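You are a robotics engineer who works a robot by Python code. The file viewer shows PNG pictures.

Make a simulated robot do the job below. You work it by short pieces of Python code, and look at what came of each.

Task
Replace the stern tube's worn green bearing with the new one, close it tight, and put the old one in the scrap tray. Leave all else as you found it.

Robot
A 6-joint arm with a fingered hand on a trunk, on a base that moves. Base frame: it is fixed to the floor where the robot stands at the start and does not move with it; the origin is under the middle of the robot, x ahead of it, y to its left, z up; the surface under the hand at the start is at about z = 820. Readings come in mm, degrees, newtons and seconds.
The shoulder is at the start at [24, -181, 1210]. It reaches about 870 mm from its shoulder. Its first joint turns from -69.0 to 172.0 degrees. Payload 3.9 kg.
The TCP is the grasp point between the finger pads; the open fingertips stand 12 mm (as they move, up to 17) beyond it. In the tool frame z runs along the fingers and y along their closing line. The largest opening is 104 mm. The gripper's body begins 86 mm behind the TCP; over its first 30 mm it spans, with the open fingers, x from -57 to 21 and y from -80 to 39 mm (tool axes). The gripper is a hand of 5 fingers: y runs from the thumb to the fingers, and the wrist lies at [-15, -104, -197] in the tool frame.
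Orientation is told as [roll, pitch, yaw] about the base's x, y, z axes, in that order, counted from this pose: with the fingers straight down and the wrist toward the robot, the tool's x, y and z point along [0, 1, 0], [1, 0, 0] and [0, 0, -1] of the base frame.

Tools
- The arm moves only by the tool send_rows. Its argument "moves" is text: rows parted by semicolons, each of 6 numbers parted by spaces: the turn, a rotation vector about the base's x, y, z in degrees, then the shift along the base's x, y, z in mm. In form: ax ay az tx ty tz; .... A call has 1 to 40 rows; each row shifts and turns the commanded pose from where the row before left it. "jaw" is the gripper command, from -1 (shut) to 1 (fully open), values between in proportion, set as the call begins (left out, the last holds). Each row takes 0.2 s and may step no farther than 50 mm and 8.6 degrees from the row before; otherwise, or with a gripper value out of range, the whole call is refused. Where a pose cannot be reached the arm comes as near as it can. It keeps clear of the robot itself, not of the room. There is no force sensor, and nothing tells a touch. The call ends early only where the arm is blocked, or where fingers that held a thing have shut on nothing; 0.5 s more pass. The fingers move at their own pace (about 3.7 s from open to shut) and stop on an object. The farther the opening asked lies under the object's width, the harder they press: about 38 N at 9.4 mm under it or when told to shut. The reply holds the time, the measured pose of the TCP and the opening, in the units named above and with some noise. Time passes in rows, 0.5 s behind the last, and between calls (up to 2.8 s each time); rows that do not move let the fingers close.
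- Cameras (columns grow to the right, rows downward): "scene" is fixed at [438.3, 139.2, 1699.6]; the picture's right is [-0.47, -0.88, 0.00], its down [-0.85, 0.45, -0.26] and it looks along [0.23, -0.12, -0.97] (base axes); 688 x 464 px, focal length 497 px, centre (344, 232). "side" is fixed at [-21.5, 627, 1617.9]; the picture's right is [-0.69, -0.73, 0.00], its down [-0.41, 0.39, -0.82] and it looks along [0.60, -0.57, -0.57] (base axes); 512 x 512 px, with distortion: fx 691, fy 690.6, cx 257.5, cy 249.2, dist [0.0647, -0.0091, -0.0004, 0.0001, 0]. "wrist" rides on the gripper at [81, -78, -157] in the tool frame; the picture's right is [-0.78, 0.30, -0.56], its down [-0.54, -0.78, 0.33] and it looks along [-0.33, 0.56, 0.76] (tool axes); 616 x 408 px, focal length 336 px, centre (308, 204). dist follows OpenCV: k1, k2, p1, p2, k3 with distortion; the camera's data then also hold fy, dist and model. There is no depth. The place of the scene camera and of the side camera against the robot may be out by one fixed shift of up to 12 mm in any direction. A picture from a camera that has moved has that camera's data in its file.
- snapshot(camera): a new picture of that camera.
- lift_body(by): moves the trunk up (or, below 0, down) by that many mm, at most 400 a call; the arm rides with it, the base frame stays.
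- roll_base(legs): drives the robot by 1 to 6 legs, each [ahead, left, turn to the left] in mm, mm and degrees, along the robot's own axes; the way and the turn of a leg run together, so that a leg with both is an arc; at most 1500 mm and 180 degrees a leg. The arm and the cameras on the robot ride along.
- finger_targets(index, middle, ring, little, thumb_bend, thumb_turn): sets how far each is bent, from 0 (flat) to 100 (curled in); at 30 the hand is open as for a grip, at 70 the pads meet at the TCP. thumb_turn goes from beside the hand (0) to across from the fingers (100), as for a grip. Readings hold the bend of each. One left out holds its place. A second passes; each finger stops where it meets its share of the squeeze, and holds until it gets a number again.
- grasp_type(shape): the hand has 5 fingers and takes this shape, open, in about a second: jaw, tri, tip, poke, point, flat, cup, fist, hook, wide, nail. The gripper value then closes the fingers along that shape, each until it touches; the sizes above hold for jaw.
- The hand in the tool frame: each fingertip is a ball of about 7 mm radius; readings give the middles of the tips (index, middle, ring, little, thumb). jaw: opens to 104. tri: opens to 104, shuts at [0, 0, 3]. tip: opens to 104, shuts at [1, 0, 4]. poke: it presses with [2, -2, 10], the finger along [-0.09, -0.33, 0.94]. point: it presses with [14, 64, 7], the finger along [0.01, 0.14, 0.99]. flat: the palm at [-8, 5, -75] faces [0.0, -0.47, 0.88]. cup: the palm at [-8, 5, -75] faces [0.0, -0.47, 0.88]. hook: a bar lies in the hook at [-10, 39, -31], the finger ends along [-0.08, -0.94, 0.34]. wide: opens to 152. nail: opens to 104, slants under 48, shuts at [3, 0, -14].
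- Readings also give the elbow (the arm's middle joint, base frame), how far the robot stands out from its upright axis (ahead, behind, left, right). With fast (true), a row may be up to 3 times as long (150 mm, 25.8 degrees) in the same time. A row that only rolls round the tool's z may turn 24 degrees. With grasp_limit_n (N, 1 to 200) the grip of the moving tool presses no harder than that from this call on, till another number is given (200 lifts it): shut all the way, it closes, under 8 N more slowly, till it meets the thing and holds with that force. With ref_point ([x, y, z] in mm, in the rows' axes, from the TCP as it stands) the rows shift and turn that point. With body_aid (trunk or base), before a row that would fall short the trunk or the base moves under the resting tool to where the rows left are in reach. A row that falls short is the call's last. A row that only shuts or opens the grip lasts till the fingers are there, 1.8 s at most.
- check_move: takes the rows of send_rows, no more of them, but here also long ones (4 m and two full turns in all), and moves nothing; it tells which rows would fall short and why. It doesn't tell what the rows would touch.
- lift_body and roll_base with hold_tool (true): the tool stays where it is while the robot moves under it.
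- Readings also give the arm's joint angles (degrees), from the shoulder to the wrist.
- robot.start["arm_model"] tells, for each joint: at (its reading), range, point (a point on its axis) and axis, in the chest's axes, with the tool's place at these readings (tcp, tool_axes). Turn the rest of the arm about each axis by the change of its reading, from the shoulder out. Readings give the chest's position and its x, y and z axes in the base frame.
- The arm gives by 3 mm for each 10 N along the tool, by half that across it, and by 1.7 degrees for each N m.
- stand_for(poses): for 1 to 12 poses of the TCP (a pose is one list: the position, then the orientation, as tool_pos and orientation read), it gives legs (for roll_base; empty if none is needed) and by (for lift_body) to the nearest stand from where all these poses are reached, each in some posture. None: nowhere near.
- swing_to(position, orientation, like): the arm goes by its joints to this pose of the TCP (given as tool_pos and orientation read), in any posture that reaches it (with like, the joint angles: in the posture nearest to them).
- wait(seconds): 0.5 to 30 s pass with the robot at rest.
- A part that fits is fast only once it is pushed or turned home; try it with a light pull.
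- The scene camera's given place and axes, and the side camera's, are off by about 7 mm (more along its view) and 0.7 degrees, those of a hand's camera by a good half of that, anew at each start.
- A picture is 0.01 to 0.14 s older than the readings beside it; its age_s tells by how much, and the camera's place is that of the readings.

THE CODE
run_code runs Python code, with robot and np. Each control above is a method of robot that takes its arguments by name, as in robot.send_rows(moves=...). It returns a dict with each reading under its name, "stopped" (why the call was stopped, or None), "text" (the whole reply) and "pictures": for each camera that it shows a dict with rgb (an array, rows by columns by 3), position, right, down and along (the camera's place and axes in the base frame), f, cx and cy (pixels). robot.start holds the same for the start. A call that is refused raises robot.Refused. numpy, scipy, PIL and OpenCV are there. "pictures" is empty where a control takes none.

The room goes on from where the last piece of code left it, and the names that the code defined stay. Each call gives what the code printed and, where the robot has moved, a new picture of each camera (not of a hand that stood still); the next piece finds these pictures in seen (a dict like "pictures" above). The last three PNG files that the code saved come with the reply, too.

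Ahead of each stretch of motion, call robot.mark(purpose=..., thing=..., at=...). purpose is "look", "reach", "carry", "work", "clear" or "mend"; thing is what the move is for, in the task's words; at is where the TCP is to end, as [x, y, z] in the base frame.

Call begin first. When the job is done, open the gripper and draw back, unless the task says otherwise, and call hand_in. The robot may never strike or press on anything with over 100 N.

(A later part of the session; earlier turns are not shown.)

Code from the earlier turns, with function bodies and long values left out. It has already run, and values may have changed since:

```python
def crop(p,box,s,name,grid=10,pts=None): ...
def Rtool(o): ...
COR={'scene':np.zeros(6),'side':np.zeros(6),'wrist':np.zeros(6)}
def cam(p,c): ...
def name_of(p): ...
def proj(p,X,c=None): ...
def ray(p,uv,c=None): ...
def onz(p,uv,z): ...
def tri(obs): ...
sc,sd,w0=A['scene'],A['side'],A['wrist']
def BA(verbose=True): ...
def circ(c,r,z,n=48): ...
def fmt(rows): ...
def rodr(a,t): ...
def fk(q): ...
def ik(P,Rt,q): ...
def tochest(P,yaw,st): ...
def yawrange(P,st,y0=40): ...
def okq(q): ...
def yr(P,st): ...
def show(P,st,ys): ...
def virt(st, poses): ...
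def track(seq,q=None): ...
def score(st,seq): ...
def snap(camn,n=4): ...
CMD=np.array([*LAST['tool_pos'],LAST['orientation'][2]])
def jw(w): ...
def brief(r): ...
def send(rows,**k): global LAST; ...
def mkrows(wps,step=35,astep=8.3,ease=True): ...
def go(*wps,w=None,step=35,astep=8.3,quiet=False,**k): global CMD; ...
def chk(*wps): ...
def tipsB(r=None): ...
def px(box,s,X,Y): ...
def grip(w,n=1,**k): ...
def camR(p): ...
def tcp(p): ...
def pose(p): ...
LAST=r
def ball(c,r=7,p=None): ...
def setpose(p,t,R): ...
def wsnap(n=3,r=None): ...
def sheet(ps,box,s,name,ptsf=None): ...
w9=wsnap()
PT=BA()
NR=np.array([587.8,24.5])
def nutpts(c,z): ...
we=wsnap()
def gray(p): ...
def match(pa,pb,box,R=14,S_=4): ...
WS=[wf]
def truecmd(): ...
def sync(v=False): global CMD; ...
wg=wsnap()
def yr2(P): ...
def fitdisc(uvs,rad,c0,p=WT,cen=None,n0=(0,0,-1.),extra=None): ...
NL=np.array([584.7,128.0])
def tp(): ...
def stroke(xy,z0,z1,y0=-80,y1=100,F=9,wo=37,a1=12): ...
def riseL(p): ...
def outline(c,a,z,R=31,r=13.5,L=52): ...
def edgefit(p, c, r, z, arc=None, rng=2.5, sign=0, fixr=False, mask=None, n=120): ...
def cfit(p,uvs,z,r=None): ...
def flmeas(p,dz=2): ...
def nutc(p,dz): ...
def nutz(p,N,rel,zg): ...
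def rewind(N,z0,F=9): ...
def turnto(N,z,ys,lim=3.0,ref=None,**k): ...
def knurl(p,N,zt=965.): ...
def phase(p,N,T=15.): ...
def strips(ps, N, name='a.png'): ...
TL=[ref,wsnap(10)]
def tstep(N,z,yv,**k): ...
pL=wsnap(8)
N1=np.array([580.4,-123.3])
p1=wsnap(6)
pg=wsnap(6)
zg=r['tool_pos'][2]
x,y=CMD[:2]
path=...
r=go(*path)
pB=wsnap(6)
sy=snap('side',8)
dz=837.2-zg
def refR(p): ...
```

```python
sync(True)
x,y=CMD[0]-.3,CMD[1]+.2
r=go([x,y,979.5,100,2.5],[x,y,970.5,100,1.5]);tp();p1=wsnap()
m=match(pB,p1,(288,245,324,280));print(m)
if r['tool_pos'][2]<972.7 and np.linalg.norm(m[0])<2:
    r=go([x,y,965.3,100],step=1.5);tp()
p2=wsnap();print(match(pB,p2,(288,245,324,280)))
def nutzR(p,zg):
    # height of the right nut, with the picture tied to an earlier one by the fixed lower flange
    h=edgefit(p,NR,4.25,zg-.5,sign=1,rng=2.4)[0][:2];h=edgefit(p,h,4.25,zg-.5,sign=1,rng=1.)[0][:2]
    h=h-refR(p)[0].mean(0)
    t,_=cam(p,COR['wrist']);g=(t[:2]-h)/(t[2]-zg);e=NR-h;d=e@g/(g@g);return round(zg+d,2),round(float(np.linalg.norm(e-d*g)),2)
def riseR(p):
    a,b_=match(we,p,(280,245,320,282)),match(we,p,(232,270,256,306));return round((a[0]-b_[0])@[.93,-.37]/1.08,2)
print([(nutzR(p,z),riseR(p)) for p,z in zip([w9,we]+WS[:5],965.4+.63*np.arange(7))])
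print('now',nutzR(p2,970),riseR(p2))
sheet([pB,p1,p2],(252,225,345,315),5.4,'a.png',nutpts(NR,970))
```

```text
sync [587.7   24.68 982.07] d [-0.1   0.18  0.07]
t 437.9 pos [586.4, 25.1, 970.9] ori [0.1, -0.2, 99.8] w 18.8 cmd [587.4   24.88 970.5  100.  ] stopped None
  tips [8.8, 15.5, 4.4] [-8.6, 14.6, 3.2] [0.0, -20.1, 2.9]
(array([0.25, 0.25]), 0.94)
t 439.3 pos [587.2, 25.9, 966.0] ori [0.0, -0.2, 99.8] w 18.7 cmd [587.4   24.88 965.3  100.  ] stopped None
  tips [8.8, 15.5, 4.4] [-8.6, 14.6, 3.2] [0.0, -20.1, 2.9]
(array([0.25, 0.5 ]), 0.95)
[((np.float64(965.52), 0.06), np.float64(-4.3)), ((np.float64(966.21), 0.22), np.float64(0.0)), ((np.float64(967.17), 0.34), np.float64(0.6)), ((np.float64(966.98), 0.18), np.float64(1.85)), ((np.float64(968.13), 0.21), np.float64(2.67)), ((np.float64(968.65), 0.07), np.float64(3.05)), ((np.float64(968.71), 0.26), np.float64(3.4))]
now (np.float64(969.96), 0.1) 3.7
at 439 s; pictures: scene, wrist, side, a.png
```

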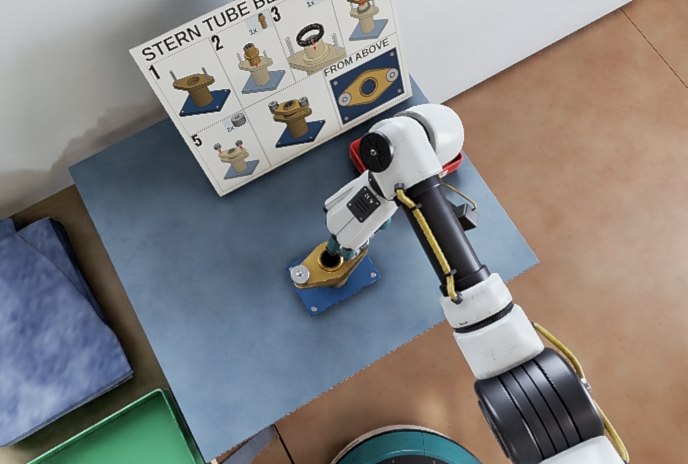

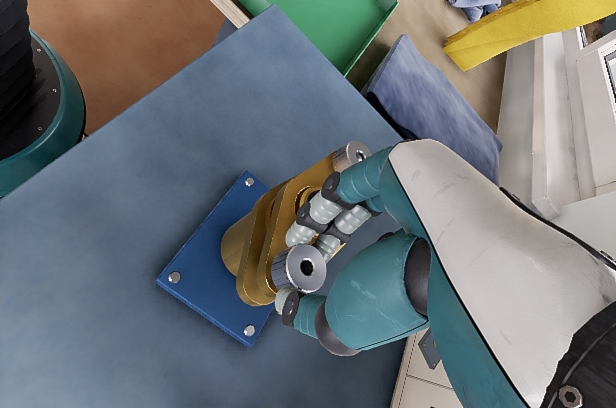

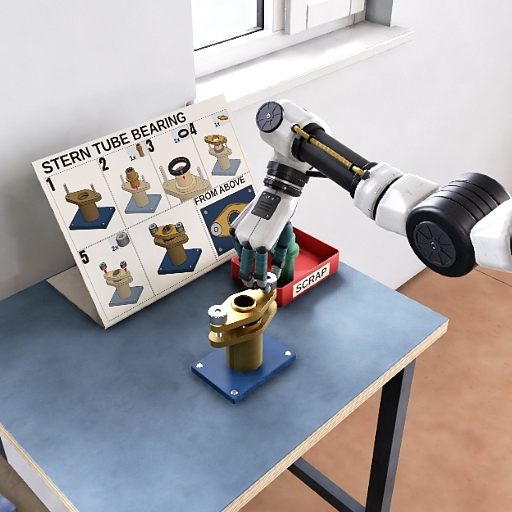

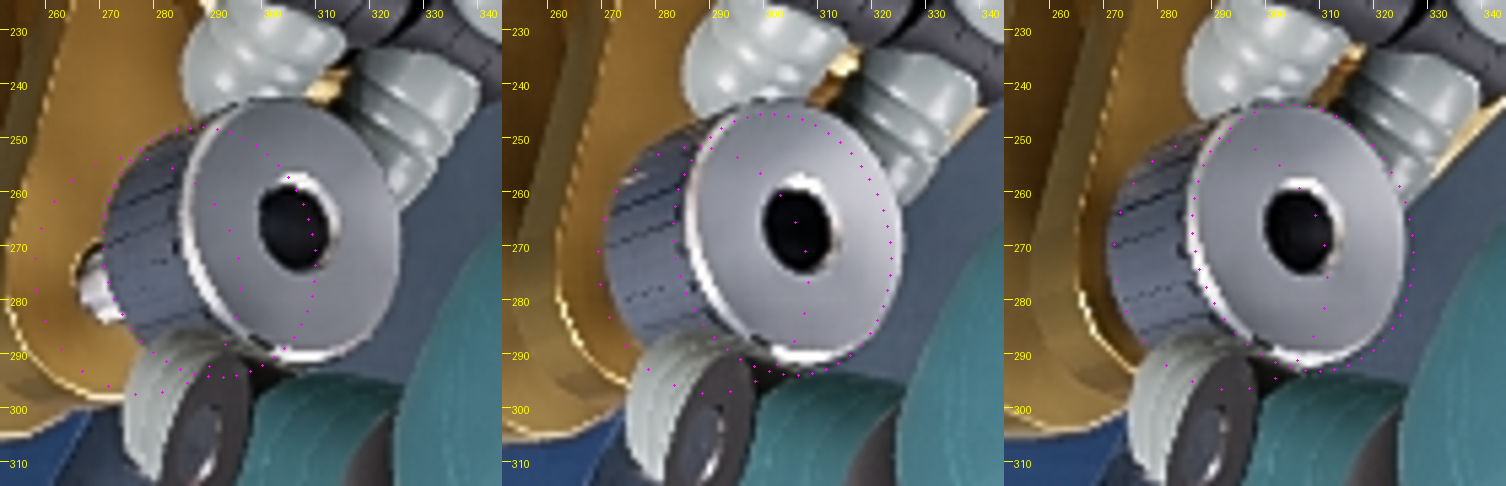

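```python
robot.mark(purpose='work',thing='right knurled nut: screw on and tighten',at=[*NR,963.6])
sync()
r=go([*NR,964.8,92],[*NR,963.8,-80],astep=8.3);tp()
assert r['grip_width']>16 and abs(r['fingertips'][4][0])<4
zt=969.35
p=rewind(NR,964.6);WR_=[p];print('=== z',nutzR(p,zt),riseR(p))
for k in range(6):
    r=go([*NR,max(963.5,zt-5.2),-80],astep=12);tp()
    assert r['grip_width']>16 and abs(r['fingertips'][4][0])<4
    zt-=.6
    p=rewind(NR,max(963.9,zt-4.5));WR_.append(p)
    z,e=nutzR(p,zt);print('=== z',z,e,riseR(p),'expected',zt)
    if z>zt+1.4 or z<965.9: break
sheet(WR_[-3:],(252,225,345,315),5.4,'a.png',nutpts(NR,zt))
```

```text
t 444.1 pos [588.1, 23.1, 964.6] ori [0.2, -0.5, -80.5] w 18.7 cmd [587.8  24.5 963.8 -80. ] stopped None
  tips [8.8, 15.5, 4.4] [-8.4, 16.6, 4.7] [-1.1, -19.1, 2.7]
t 446.3 pos [587.9, 26.4, 964.4] ori [0.2, -0.2, -80.3] w 36.8 cmd [587.8  24.5 963.8 -80. ] stopped None
  tips [9.2, 25.2, 3.7] [-8.7, 26.1, 3.8] [0.4, -25.8, 3.5]
t 449.6 pos [587.3, 24.3, 965.3] ori [0.3, -0.2, 99.9] w 36.8 cmd [587.8  24.5 964.6 100. ] stopped None
t 451.2 pos [587.0, 23.8, 965.3] ori [0.3, -0.2, 99.9] w 19.1 cmd [587.8  24.5 964.6 100. ] stopped None
  tips [9.3, 16.0, 3.9] [-9.2, 14.7, 4.0] [0.0, -19.0, 2.5]
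=== z (np.float64(969.89), 0.25) 3.4
t 454.9 pos [587.5, 24.2, 964.0] ori [0.3, -0.2, -79.9] w 19.2 cmd [587.8   24.5  964.15 -80.  ] stopped None
  tips [9.3, 16.0, 3.9] [-8.5, 16.4, 3.7] [1.4, -19.1, 2.4]
t 457.1 pos [589.1, 24.7, 963.4] ori [0.3, -0.1, -79.9] w 39.0 cmd [587.8   24.5  964.15 -80.  ] stopped None
  tips [9.1, 25.6, 3.9] [-7.4, 25.7, 3.7] [0.6, -26.9, 3.1]
t 460.6 pos [587.8, 24.0, 963.9] ori [0.0, -0.1, 99.7] w 38.9 cmd [587.8   24.5  964.25 100.  ] stopped None
t 462.4 pos [587.9, 24.2, 964.3] ori [0.0, -0.1, 99.8] w 18.4 cmd [587.8   24.5  964.25 100.  ] stopped None
  tips [9.0, 16.1, 3.7] [-8.4, 15.0, 5.3] [-0.4, -20.0, 2.5]
=== z 969.04 0.22 3.79 expected 968.75
t 465.9 pos [586.7, 23.7, 964.1] ori [0.4, -0.2, -80.2] w 18.8 cmd [587.8   24.5  963.55 -80.  ] stopped None
  tips [8.2, 15.8, 4.3] [-8.7, 15.8, 4.1] [1.6, -18.6, 2.8]
t 467.9 pos [588.3, 25.6, 963.0] ori [0.2, 0.0, -80.1] w 36.7 cmd [587.8   24.5  963.55 -80.  ] stopped None
  tips [8.4, 26.4, 3.4] [-7.7, 26.7, 4.4] [0.2, -25.9, 3.2]
t 471.0 pos [588.7, 22.6, 964.2] ori [0.2, -0.2, 99.9] w 36.7 cmd [587.8  24.5 963.9 100. ] stopped None
t 473.3 pos [587.6, 24.0, 964.2] ori [0.3, -0.1, 99.7] w 20.4 cmd [587.8  24.5 963.9 100. ] stopped None
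  tips [9.1, 17.1, 4.2] [-8.7, 17.5, 4.1] [0.0, -18.1, 3.6]
=== z 968.31 0.23 2.37 expected 968.15
t 476.8 pos [587.3, 25.4, 963.9] ori [0.3, -0.1, -80.4] w 21.0 cmd [587.8  24.5 963.5 -80. ] stopped None
  tips [9.2, 17.8, 3.6] [-8.7, 17.5, 4.1] [1.3, -17.6, 2.4]
t 478.8 pos [587.5, 25.8, 962.4] ori [0.2, 0.0, -80.3] w 37.5 cmd [587.8  24.5 963.5 -80. ] stopped None
  tips [9.0, 25.0, 3.7] [-9.0, 26.1, 3.1] [-0.4, -26.7, 2.9]
t 482.2 pos [587.6, 25.9, 963.6] ori [0.3, -0.1, 99.8] w 37.5 cmd [587.8  24.5 963.9 100. ] stopped None
t 484.0 pos [587.4, 25.8, 963.4] ori [0.4, -0.2, 99.7] w 20.5 cmd [587.8  24.5 963.9 100. ] stopped None
  tips [8.6, 13.7, 3.9] [-9.1, 14.6, 4.3] [-0.5, -20.1, 3.6]
=== z 967.69 0.25 1.98 expected 967.55
t 487.6 pos [587.0, 22.9, 964.1] ori [0.8, -0.3, -80.4] w 17.9 cmd [587.8  24.5 963.5 -80. ] stopped None
  tips [7.8, 16.1, 3.9] [-9.1, 14.6, 4.3] [1.2, -20.6, 3.5]
t 489.6 pos [589.0, 25.1, 964.9] ori [0.3, -0.1, -80.3] w 38.8 cmd [587.8  24.5 963.5 -80. ] stopped None
  tips [9.2, 26.1, 3.5] [-8.4, 26.0, 4.0] [0.0, -27.8, 3.2]
t 492.5 pos [588.5, 23.8, 963.5] ori [0.1, 0.1, 100.2] w 38.8 cmd [587.8  24.5 963.9 100. ] stopped None
t 495.1 pos [589.0, 24.5, 963.3] ori [0.3, -0.1, 99.6] w 20.3 cmd [587.8  24.5 963.9 100. ] stopped None
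  tips [8.1, 17.3, 4.2] [-8.2, 16.3, 3.4] [0.4, -19.0, 2.9]
=== z 966.55 0.3 1.12 expected 966.9499999999999
t 499.4 pos [586.6, 24.7, 963.1] ori [-0.2, -0.2, -80.3] w 21.5 cmd [587.8  24.5 963.5 -80. ] stopped None
  tips [8.8, 17.2, 4.0] [-8.5, 17.4, 3.6] [0.0, -17.8, 3.9]
t 501.5 pos [587.0, 24.0, 963.4] ori [-0.1, -0.1, -80.3] w 37.4 cmd [587.8  24.5 963.5 -80. ] stopped None
  tips [9.2, 24.9, 4.4] [-8.7, 26.1, 4.2] [0.0, -27.5, 3.3]
t 504.7 pos [587.2, 24.0, 963.0] ori [0.1, 0.1, 99.8] w 37.4 cmd [587.8  24.5 963.9 100. ] stopped None
t 506.3 pos [587.1, 24.4, 963.2] ori [0.1, 0.0, 99.8] w 21.2 cmd [587.8  24.5 963.9 100. ] stopped None
  tips [9.0, 14.4, 4.6] [-8.8, 16.1, 3.7] [-0.1, -20.0, 3.2]
=== z 966.63 0.23 1.16 expected 966.3499999999999
t 510.0 pos [587.1, 23.9, 962.1] ori [0.4, -0.1, -80.0] w 22.1 cmd [587.8  24.5 963.5 -80. ] stopped None
  tips [10.0, 16.2, 4.1] [-8.8, 16.1, 3.7] [1.3, -19.2, 1.9]
t 512.1 pos [588.9, 25.5, 963.0] ori [0.3, -0.1, -80.1] w 38.2 cmd [587.8  24.5 963.5 -80. ] stopped None
  tips [8.9, 25.6, 4.2] [-8.4, 25.8, 4.1] [1.0, -26.4, 1.4]
t 515.4 pos [587.8, 25.0, 965.7] ori [0.2, -0.3, 99.6] w 38.2 cmd [587.8  24.5 963.9 100. ] stopped None
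t 516.9 pos [587.8, 24.5, 965.4] ori [0.3, -0.3, 99.6] w 18.9 cmd [587.8  24.5 963.9 100. ] stopped None
  tips [8.5, 15.1, 3.8] [-8.6, 16.4, 3.6] [-0.3, -18.7, 2.8]
=== z 966.44 0.19 0.3 expected 965.7499999999999
at 517 s; pictures: scene, wrist, side, a.png
```

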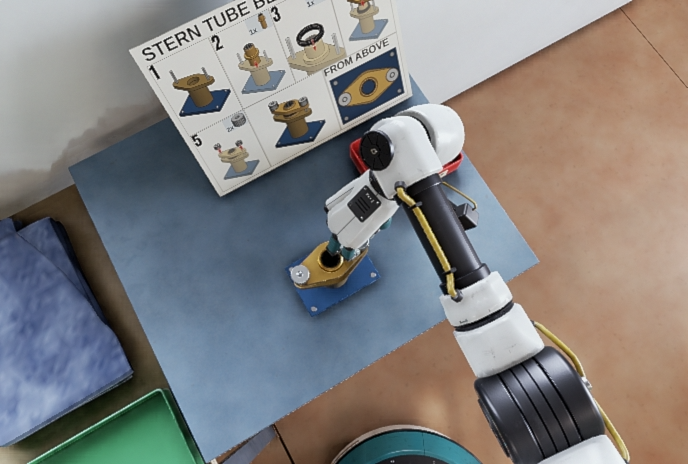

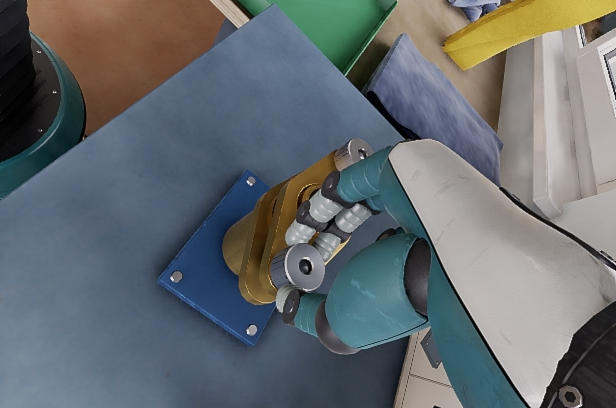

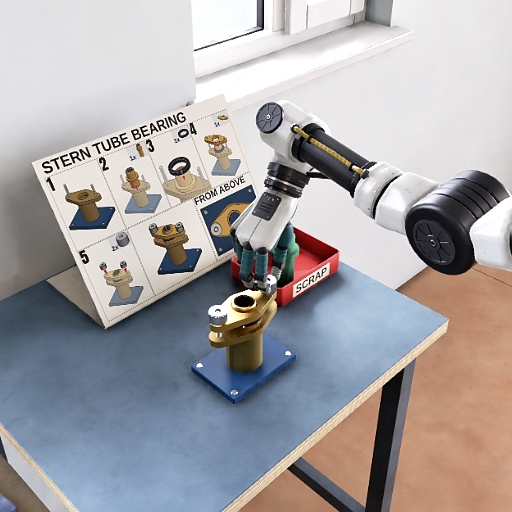

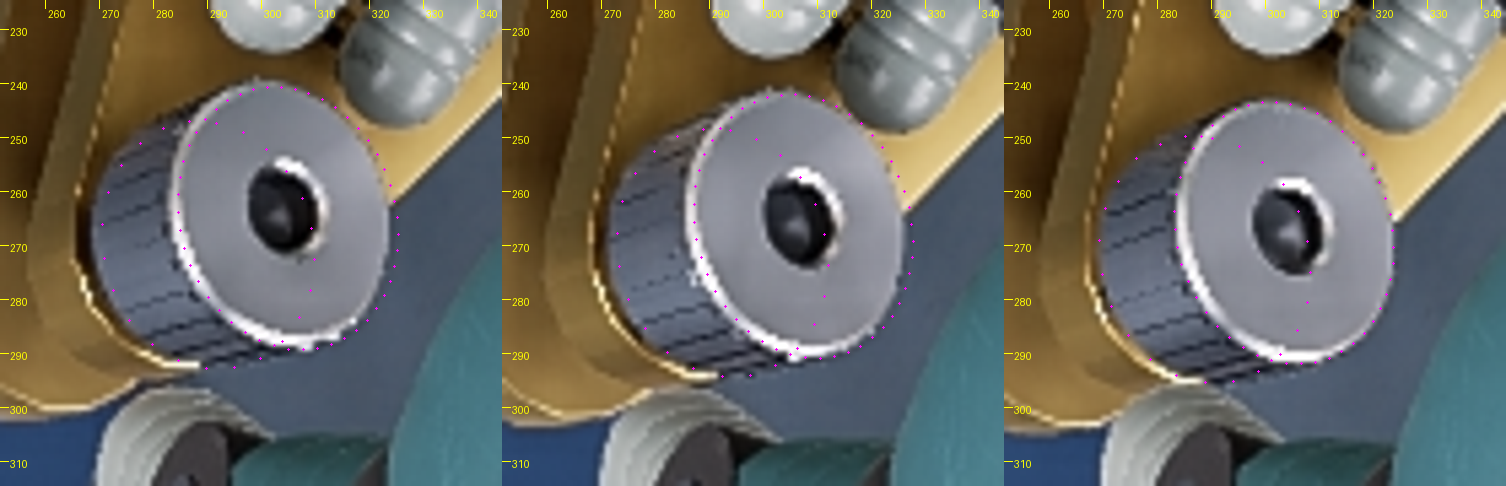

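```python
ref=wsnap()
o=turnto(NR,963.6,[-40,-80],ref=ref)
if abs(LAST['fingertips'][4][0])<3:
    p=rewind(NR,963.7);print('z',nutzR(p,965.4),riseR(p))
    ref=wsnap(8)
    o=turnto(NR,963.5,[80,60,40,20,0,-20,-40],ref=ref,lim=2.2)
TR=[ref]+o
sheet([ref]+o[-2:],(252,225,345,325),5.4,'b.png')
strips(TR[-4:],NR)
```

```text
-40 [587.1, 23.7, 962.9] [0.4, -0.2, -40.0] w 20.1 thumb [0.3, -19.7, 2.2] idx [8.9, 17.1, 4.3] (array([-1.25, -1.25]), 0.65)
-80 [588.1, 23.9, 963.9] [0.4, -0.2, -80.1] w 19.4 thumb [-3.6, -19.3, 2.9] idx [9.2, 16.3, 4.5] (array([3.75, 2.25]), 0.59)
at 521 s; pictures: scene, wrist, side, b.png
```

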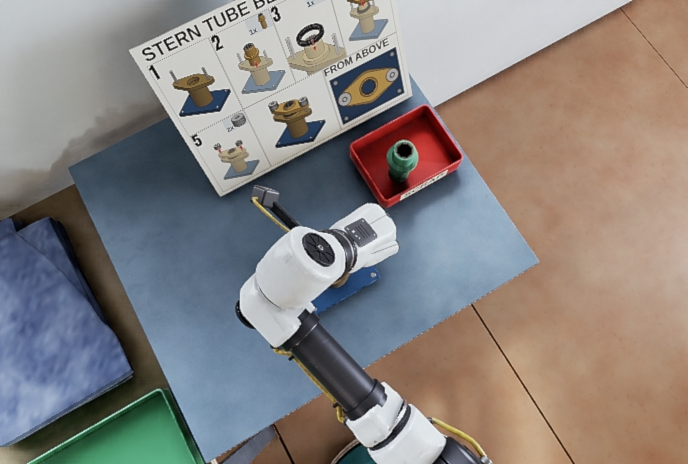

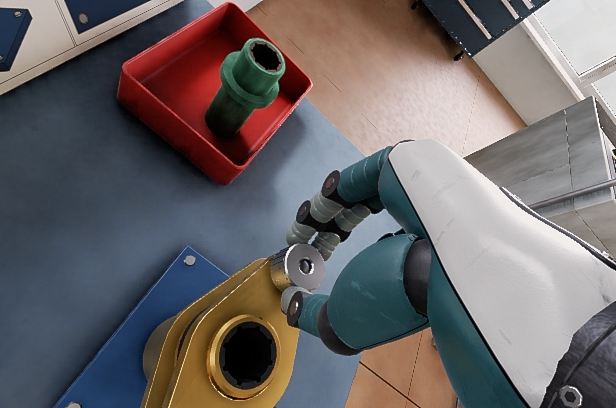

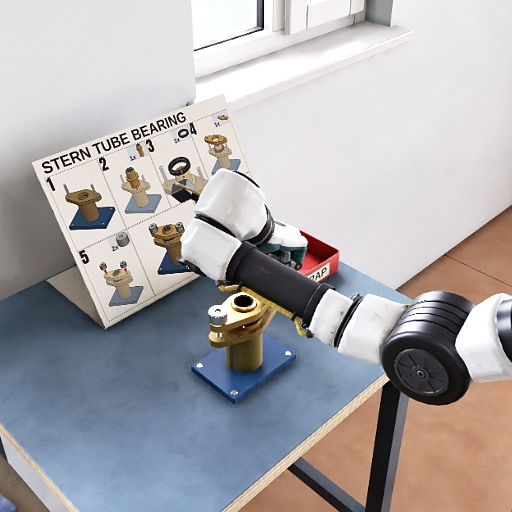

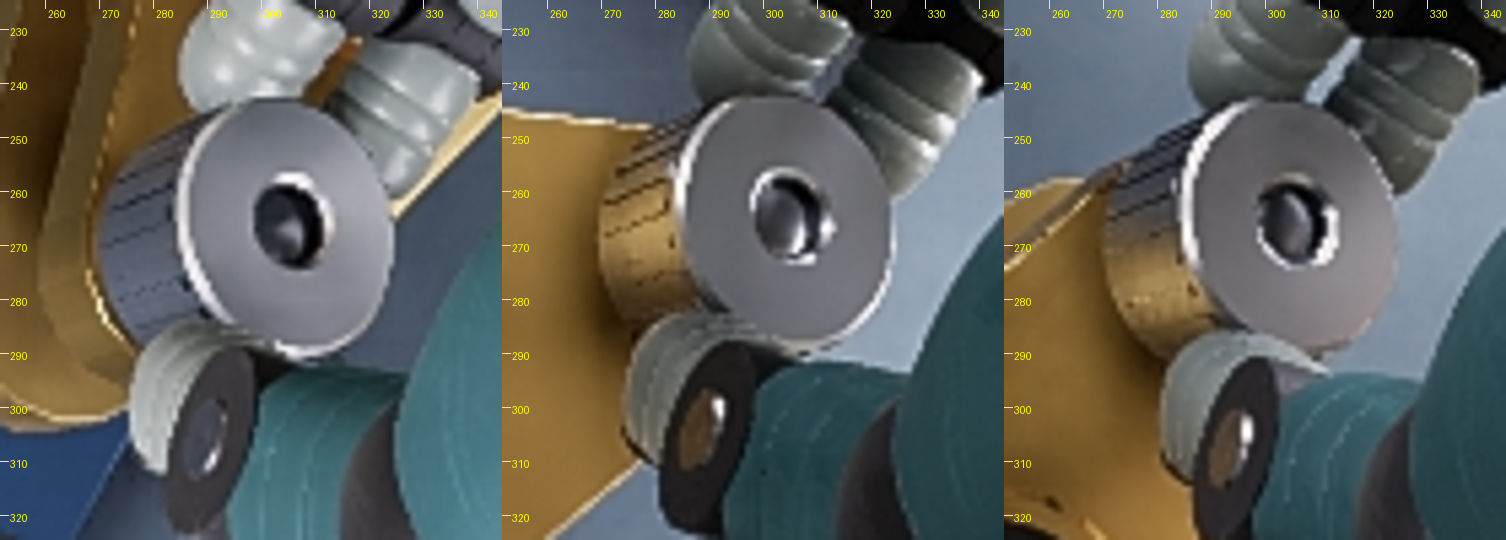

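```python
grip(37);sync()
go([*NR,963.6,55],astep=18)
p0=wsnap(8)
r=grip(0,grasp_limit_n=13);sync()
TR=[p0,wsnap(8)]
for yv in(46,37,28,19):
    TR.append(tstep(NR,963.5,yv))
    if abs(LAST['fingertips'][4][0])>5.5:break
strips(TR,NR)
sheet(TR[-3:],(252,225,345,325),5.4,'b.png')
```

```text
t 523.7 pos [588.3, 24.3, 964.3] ori [0.4, -0.1, -80.1] w 36.9 cmd [587.8  24.5 963.6 -80. ] stopped None
  tips [9.3, 26.0, 4.0] [-9.3, 25.9, 3.7] [-1.0, -26.2, 3.1]
t 525.8 pos [588.2, 24.0, 963.5] ori [-0.1, -0.3, 55.0] w 36.9 cmd [587.8  24.5 963.6  55. ] stopped None
t 527.4 pos [586.7, 24.0, 962.7] ori [0.1, -0.1, 55.1] w 19.4 cmd [587.8  24.5 963.6  55. ] stopped None
  tips [9.0, 15.3, 4.5] [-8.9, 17.3, 4.4] [-0.7, -18.9, 3.8]
46 [587.4, 24.4, 963.6] [0.5, -0.2, 46.0] w 18.1 thumb [-2.4, -19.2, 2.6] idx [8.8, 15.0, 3.8] [-8.9, 17.3, 4.4] [64.0, 63.0, 100.0, 100.0, 62.0, 100.0]
37 [587.3, 24.6, 963.5] [0.3, 0.1, 37.2] w 18.7 thumb [-2.6, -17.7, 2.7] idx [8.8, 15.0, 3.8] [-8.9, 17.3, 4.4] [64.0, 63.0, 100.0, 100.0, 62.0, 100.0]
28 [587.6, 24.5, 963.5] [0.4, -0.1, 28.1] w 18.8 thumb [-2.6, -17.7, 2.7] idx [8.8, 15.0, 3.8] [-8.9, 17.3, 4.4] [64.0, 63.0, 100.0, 100.0, 62.0, 100.0]
19 [588.1, 24.5, 962.8] [0.5, -0.1, 19.4] w 18.8 thumb [-2.6, -17.7, 2.7] idx [8.8, 15.0, 3.8] [-8.1, 17.5, 3.4] [64.0, 63.0, 100.0, 100.0, 62.0, 100.0]
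at 531 s; pictures: scene, wrist, side, a.png, b.png
```

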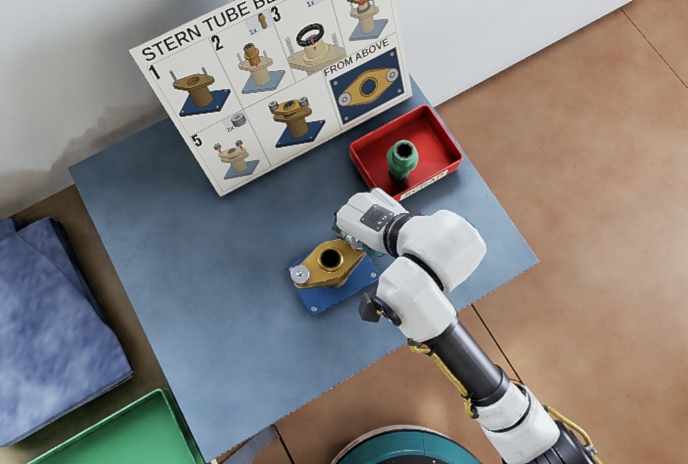

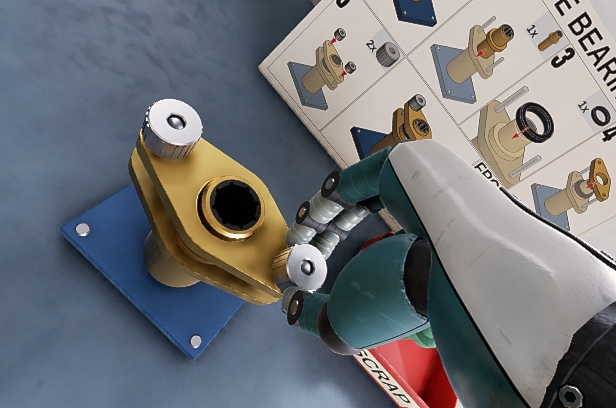

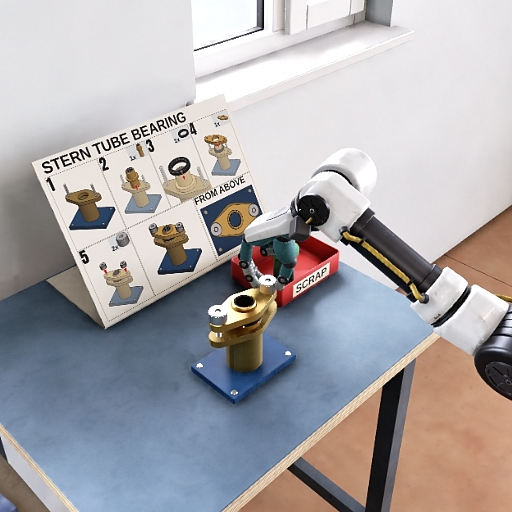

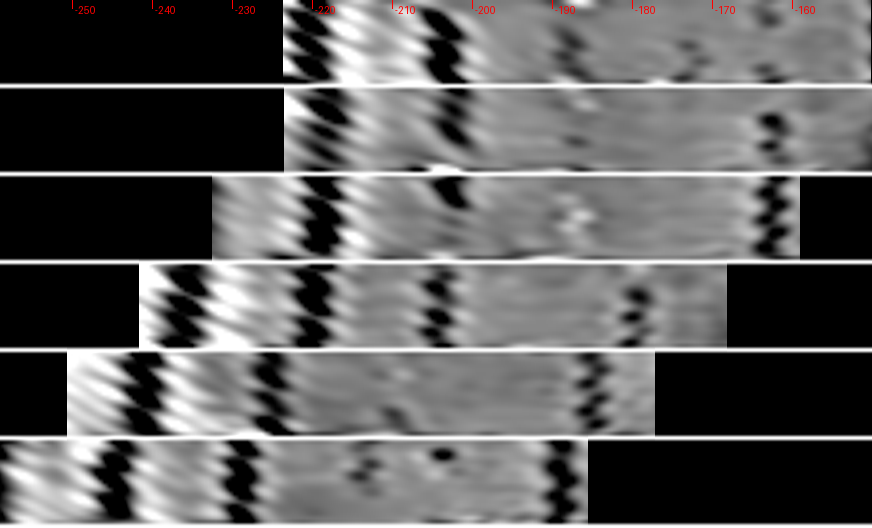

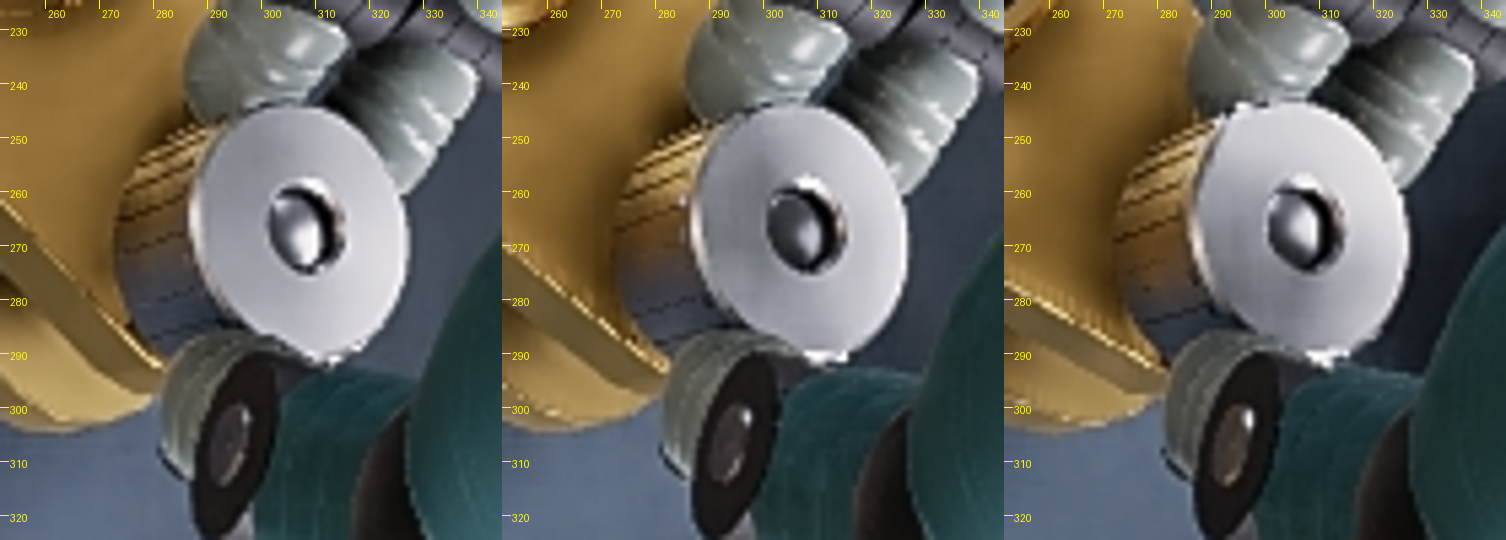

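```python
for i,yv in enumerate((10,1,-8,-17)):
    TR.append(tstep(NR,963.5,yv,**(dict(w=0,grasp_limit_n=15) if i==0 else {})))
    if LAST['fingertips'][4][0]<-5.5 or LAST['fingertips'][4][0]>11:break
strips(TR[-6:],NR)
sheet(TR[-3:],(252,225,345,325),5.4,'b.png')
```

```text
10 [587.6, 26.6, 963.2] [0.3, -0.2, 9.9] w 17.1 thumb [8.1, -14.7, 3.7] idx [8.6, 13.2, 4.0] [-10.0, 16.0, 4.3] [65.0, 63.0, 100.0, 100.0, 64.0, 97.0]
1 [587.2, 27.3, 962.5] [0.4, 0.1, 1.4] w 16.5 thumb [4.3, -16.8, 3.2] idx [9.7, 12.1, 2.9] [-7.9, 16.5, 3.9] [66.0, 62.0, 100.0, 100.0, 64.0, 100.0]
-8 [588.2, 29.1, 963.0] [0.3, -0.1, -7.9] w 17.4 thumb [1.4, -16.9, 3.4] idx [9.0, 11.8, 3.1] [-7.5, 17.3, 4.3] [67.0, 62.0, 100.0, 100.0, 63.0, 100.0]
-17 [589.4, 29.3, 964.4] [0.8, 0.0, -17.1] w 17.4 thumb [-1.7, -16.4, 2.9] idx [8.5, 10.5, 3.3] [-7.5, 17.3, 4.3] [67.0, 61.0, 100.0, 100.0, 62.0, 100.0]
at 534 s; pictures: scene, wrist, side, a.png, b.png
```

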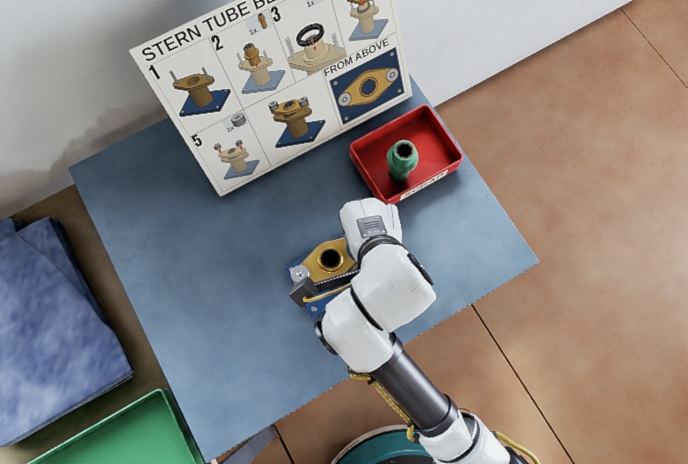

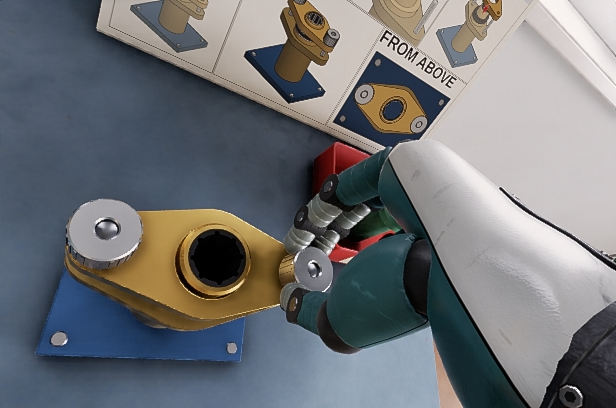

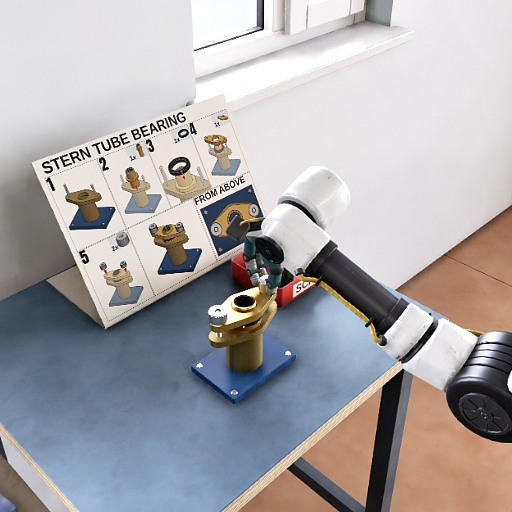

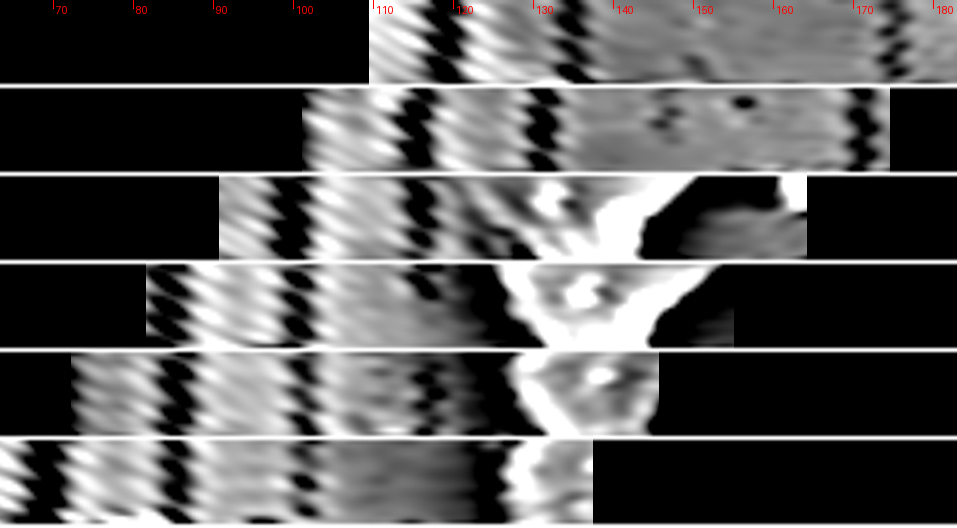

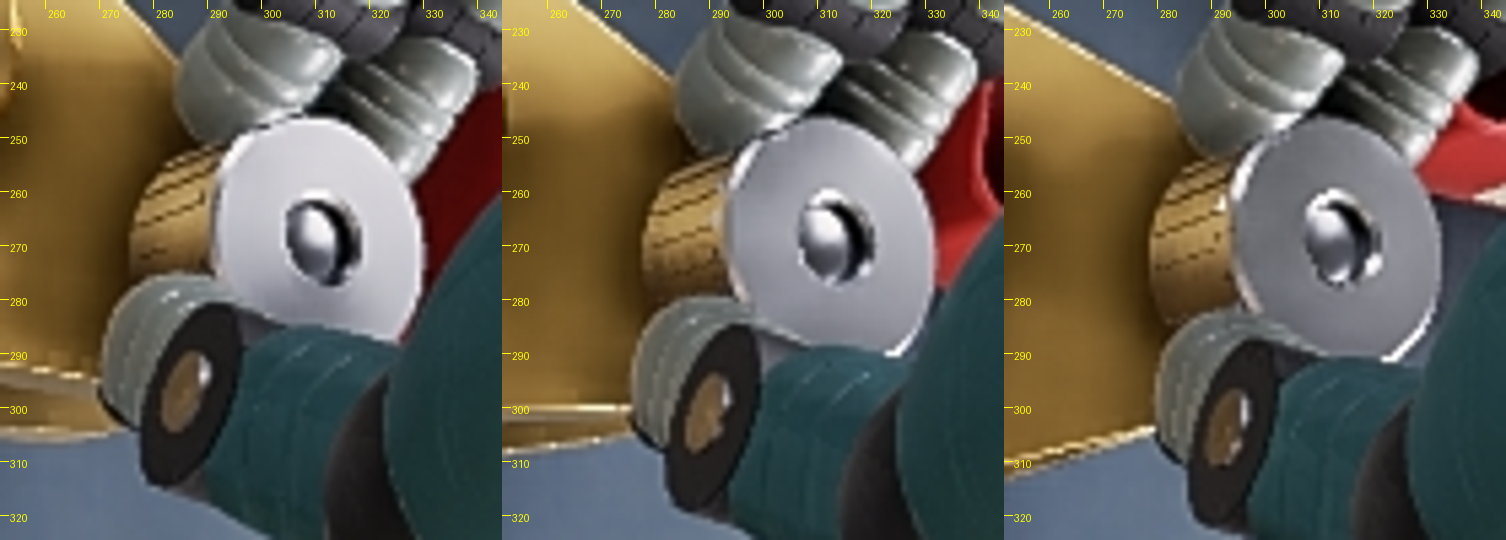

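```python
TR.append(tstep(NR,963.5,-28,w=0,grasp_limit_n=20))
robot.mark(purpose='clear',thing='right knurled nut',at=[540,-90,1070])
r=grip(39);TR.append(wsnap(8));sync(True)
r=go([*NR,1000,-28,12])
path=[[575,-5,1045,-18],[540,-90,1070,0]]
chk(*path)
r=go(*path,w=104)
strips(TR[-4:],NR)
sy=snap('side',8);sheet([sd,sy],(200,265,285,350),9,'b.png')
cy=snap('scene',8);sheet([sc,cy],(270,90,480,330),3.6,'c.png')
print(r['text'])
```

```text
-28 [589.4, 30.5, 962.6] [0.8, -0.3, -27.4] w 16.4 thumb [-3.5, -17.0, 1.3] idx [9.6, 10.8, 2.8] [-7.8, 18.3, 5.1] [69.0, 61.0, 100.0, 100.0, 62.0, 100.0]
t 536.2 pos [588.4, 23.7, 963.2] ori [0.2, -0.2, -27.8] w 39.5 cmd [587.8  24.5 963.5 -28. ] stopped None
  tips [8.5, 26.1, 3.6] [-7.7, 27.2, 4.0] [0.5, -28.0, 3.3]
   sync [587.29  24.35 963.11] d [-0.51 -0.15 -0.39]
t 537.4 pos [588.0, 24.2, 1000.0] ori [0.5, -0.4, -27.9] w 39.1 cmd [ 587.8   24.5 1000.   -28. ] stopped None
every row is in reach
t 539.7 pos [541.6, -91.4, 1069.0] ori [0.1, 0.3, -0.1] w 96.6 cmd [ 540.  -90. 1070.    0.] stopped None
t: 539.7
tool_pos: [541.6, -91.4, 1069.0]
orientation: [0.1, 0.3, -0.1]
grip_width: 96.6
shape: tri
bend: [31.0, 30.0, 95.0, 96.0, 34.0, 97.0]
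fingertips: [[9.2, 59.3, 3.6], [-8.4, 59.3, 3.4], [-24.9, -6.9, -55.9], [-37.2, -8.7, -61.6], [-0.5, -60.2, 1.9]]
joint angles: [24.3, 42.2, 0.0, 107.9, 31.7, -93.4, 24.4]
elbow: [184.3, -158.7, 1091.4]
joints allow a turn about the tool's z of: [70.0, -90.0]
trunk travel left (down, up): [-405.0, 52.0]
robot x, y, heading: [-56.8, 194.5, 16.0]
stands out: [573.0, 303.0, 297.0, 505.0]
chest position: [-83.9, 180.0, 1302.0]
chest axes: [[0.9616, 0.2743, -0.0089], [-0.2743, 0.9616, 0.0035], [0.0095, -0.0009, 1.0]]
at 552 s; pictures: scene, wrist, side, a.png, b.png, c.png
```

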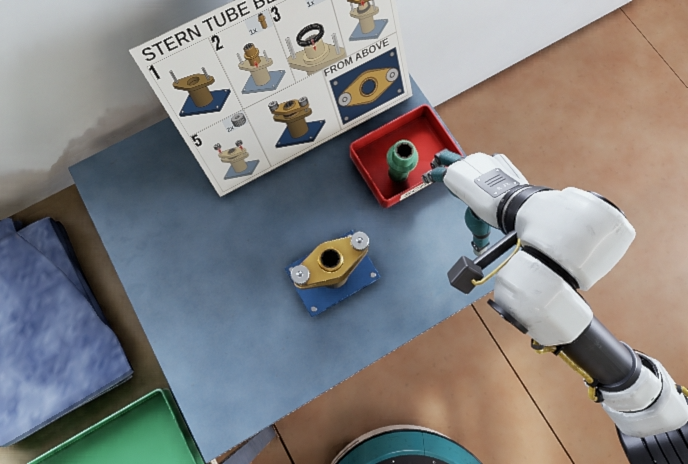

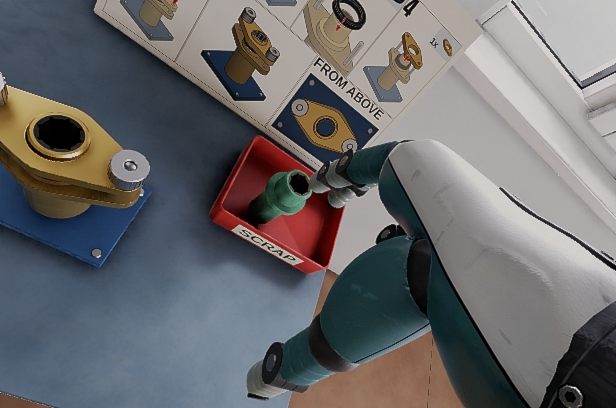

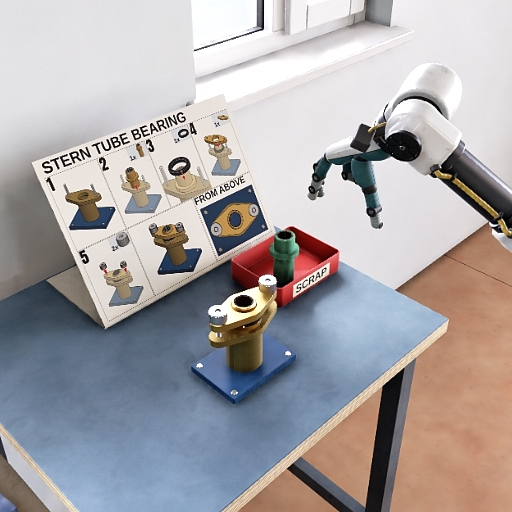

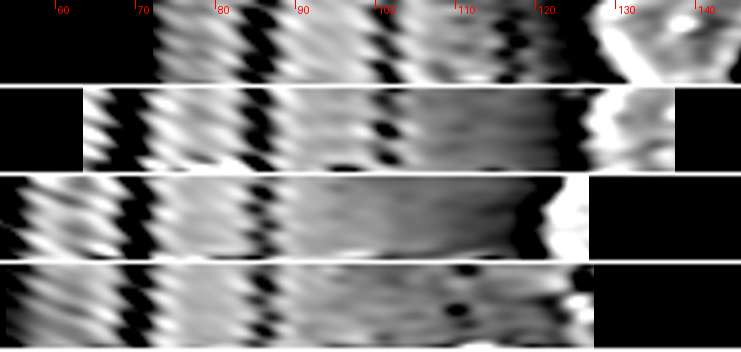

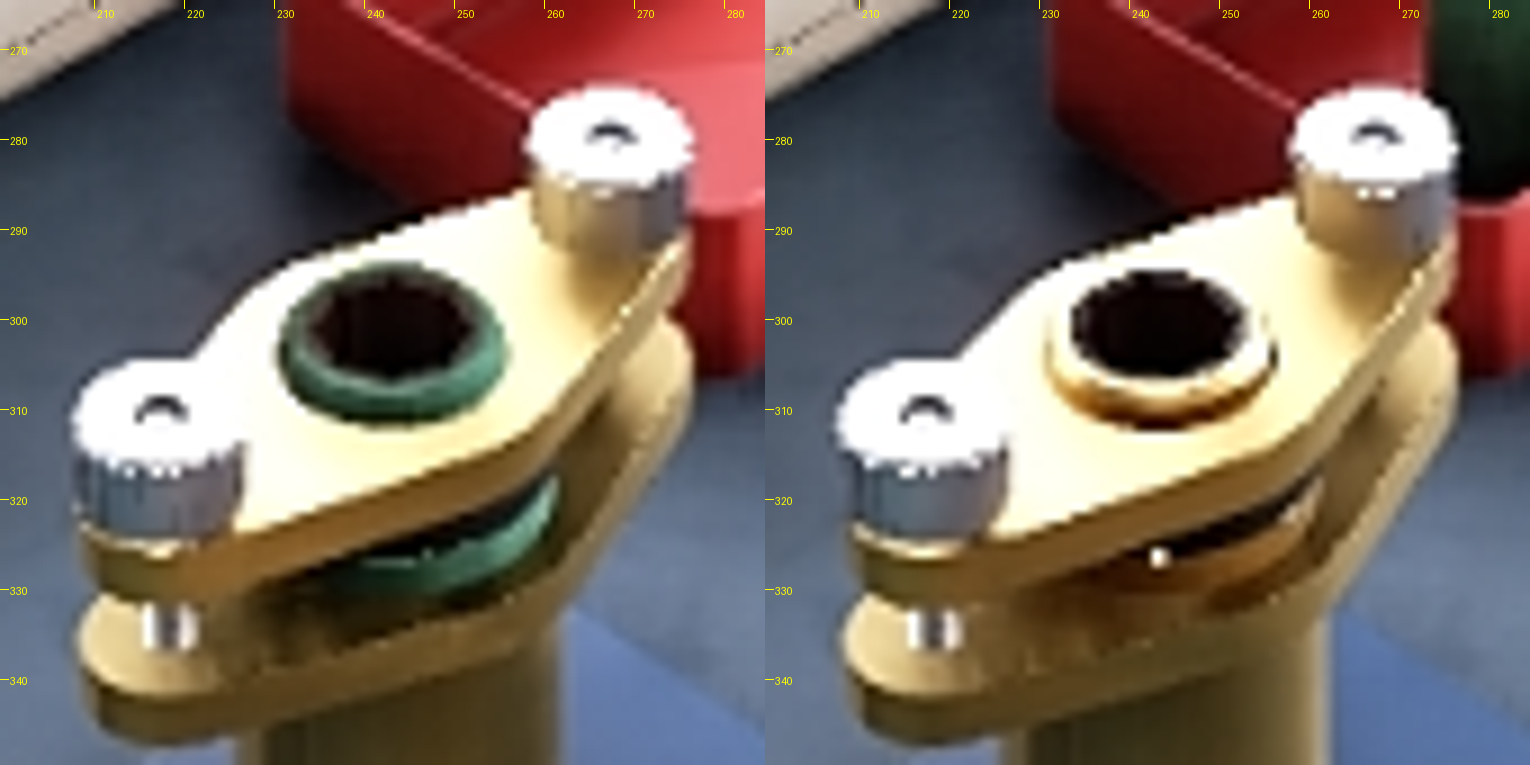

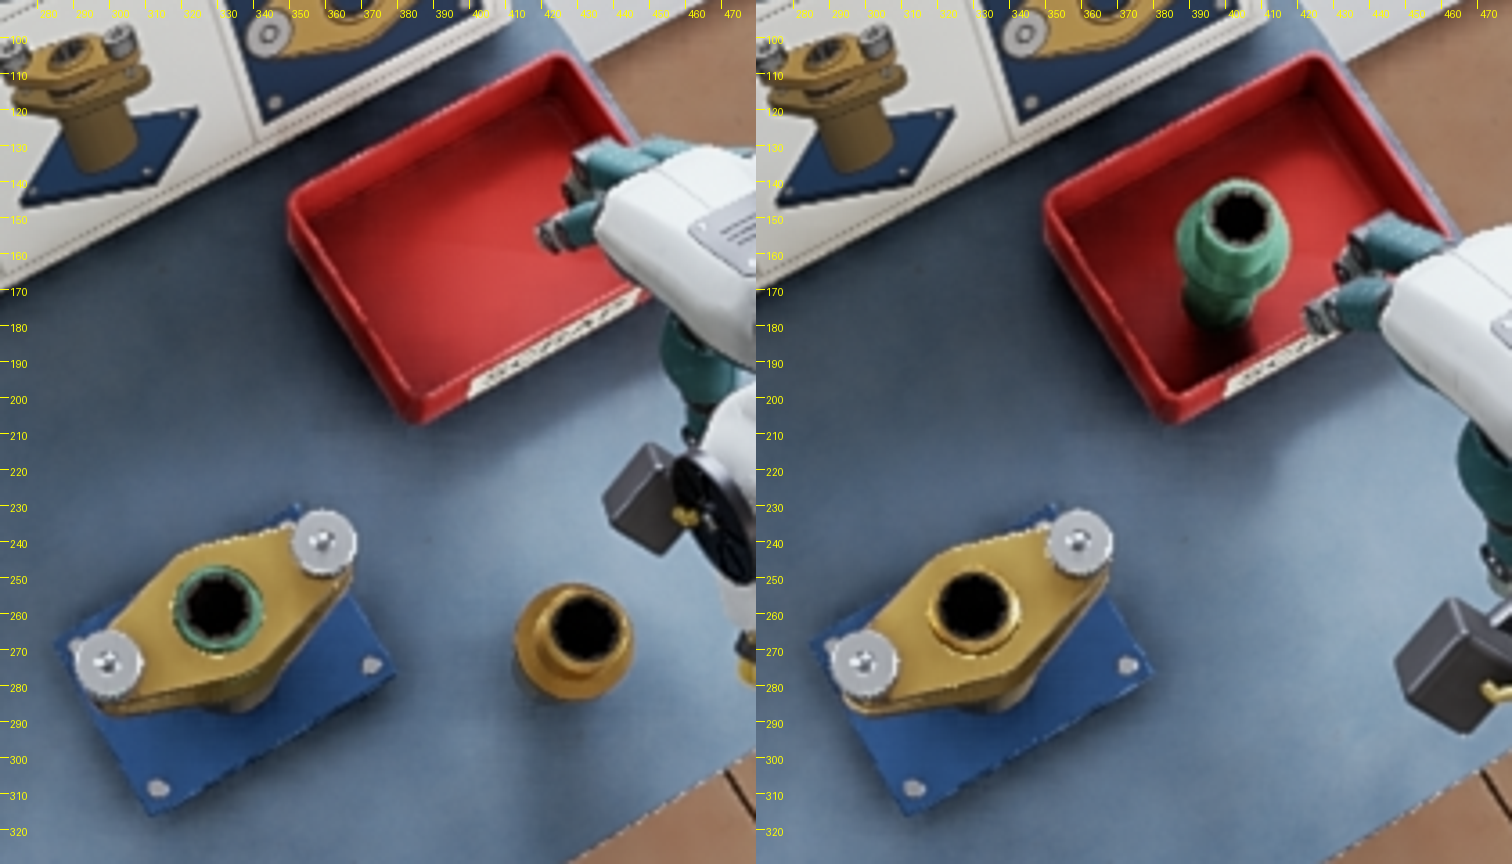

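Request:
hand_in()

```text
Handed in.
```

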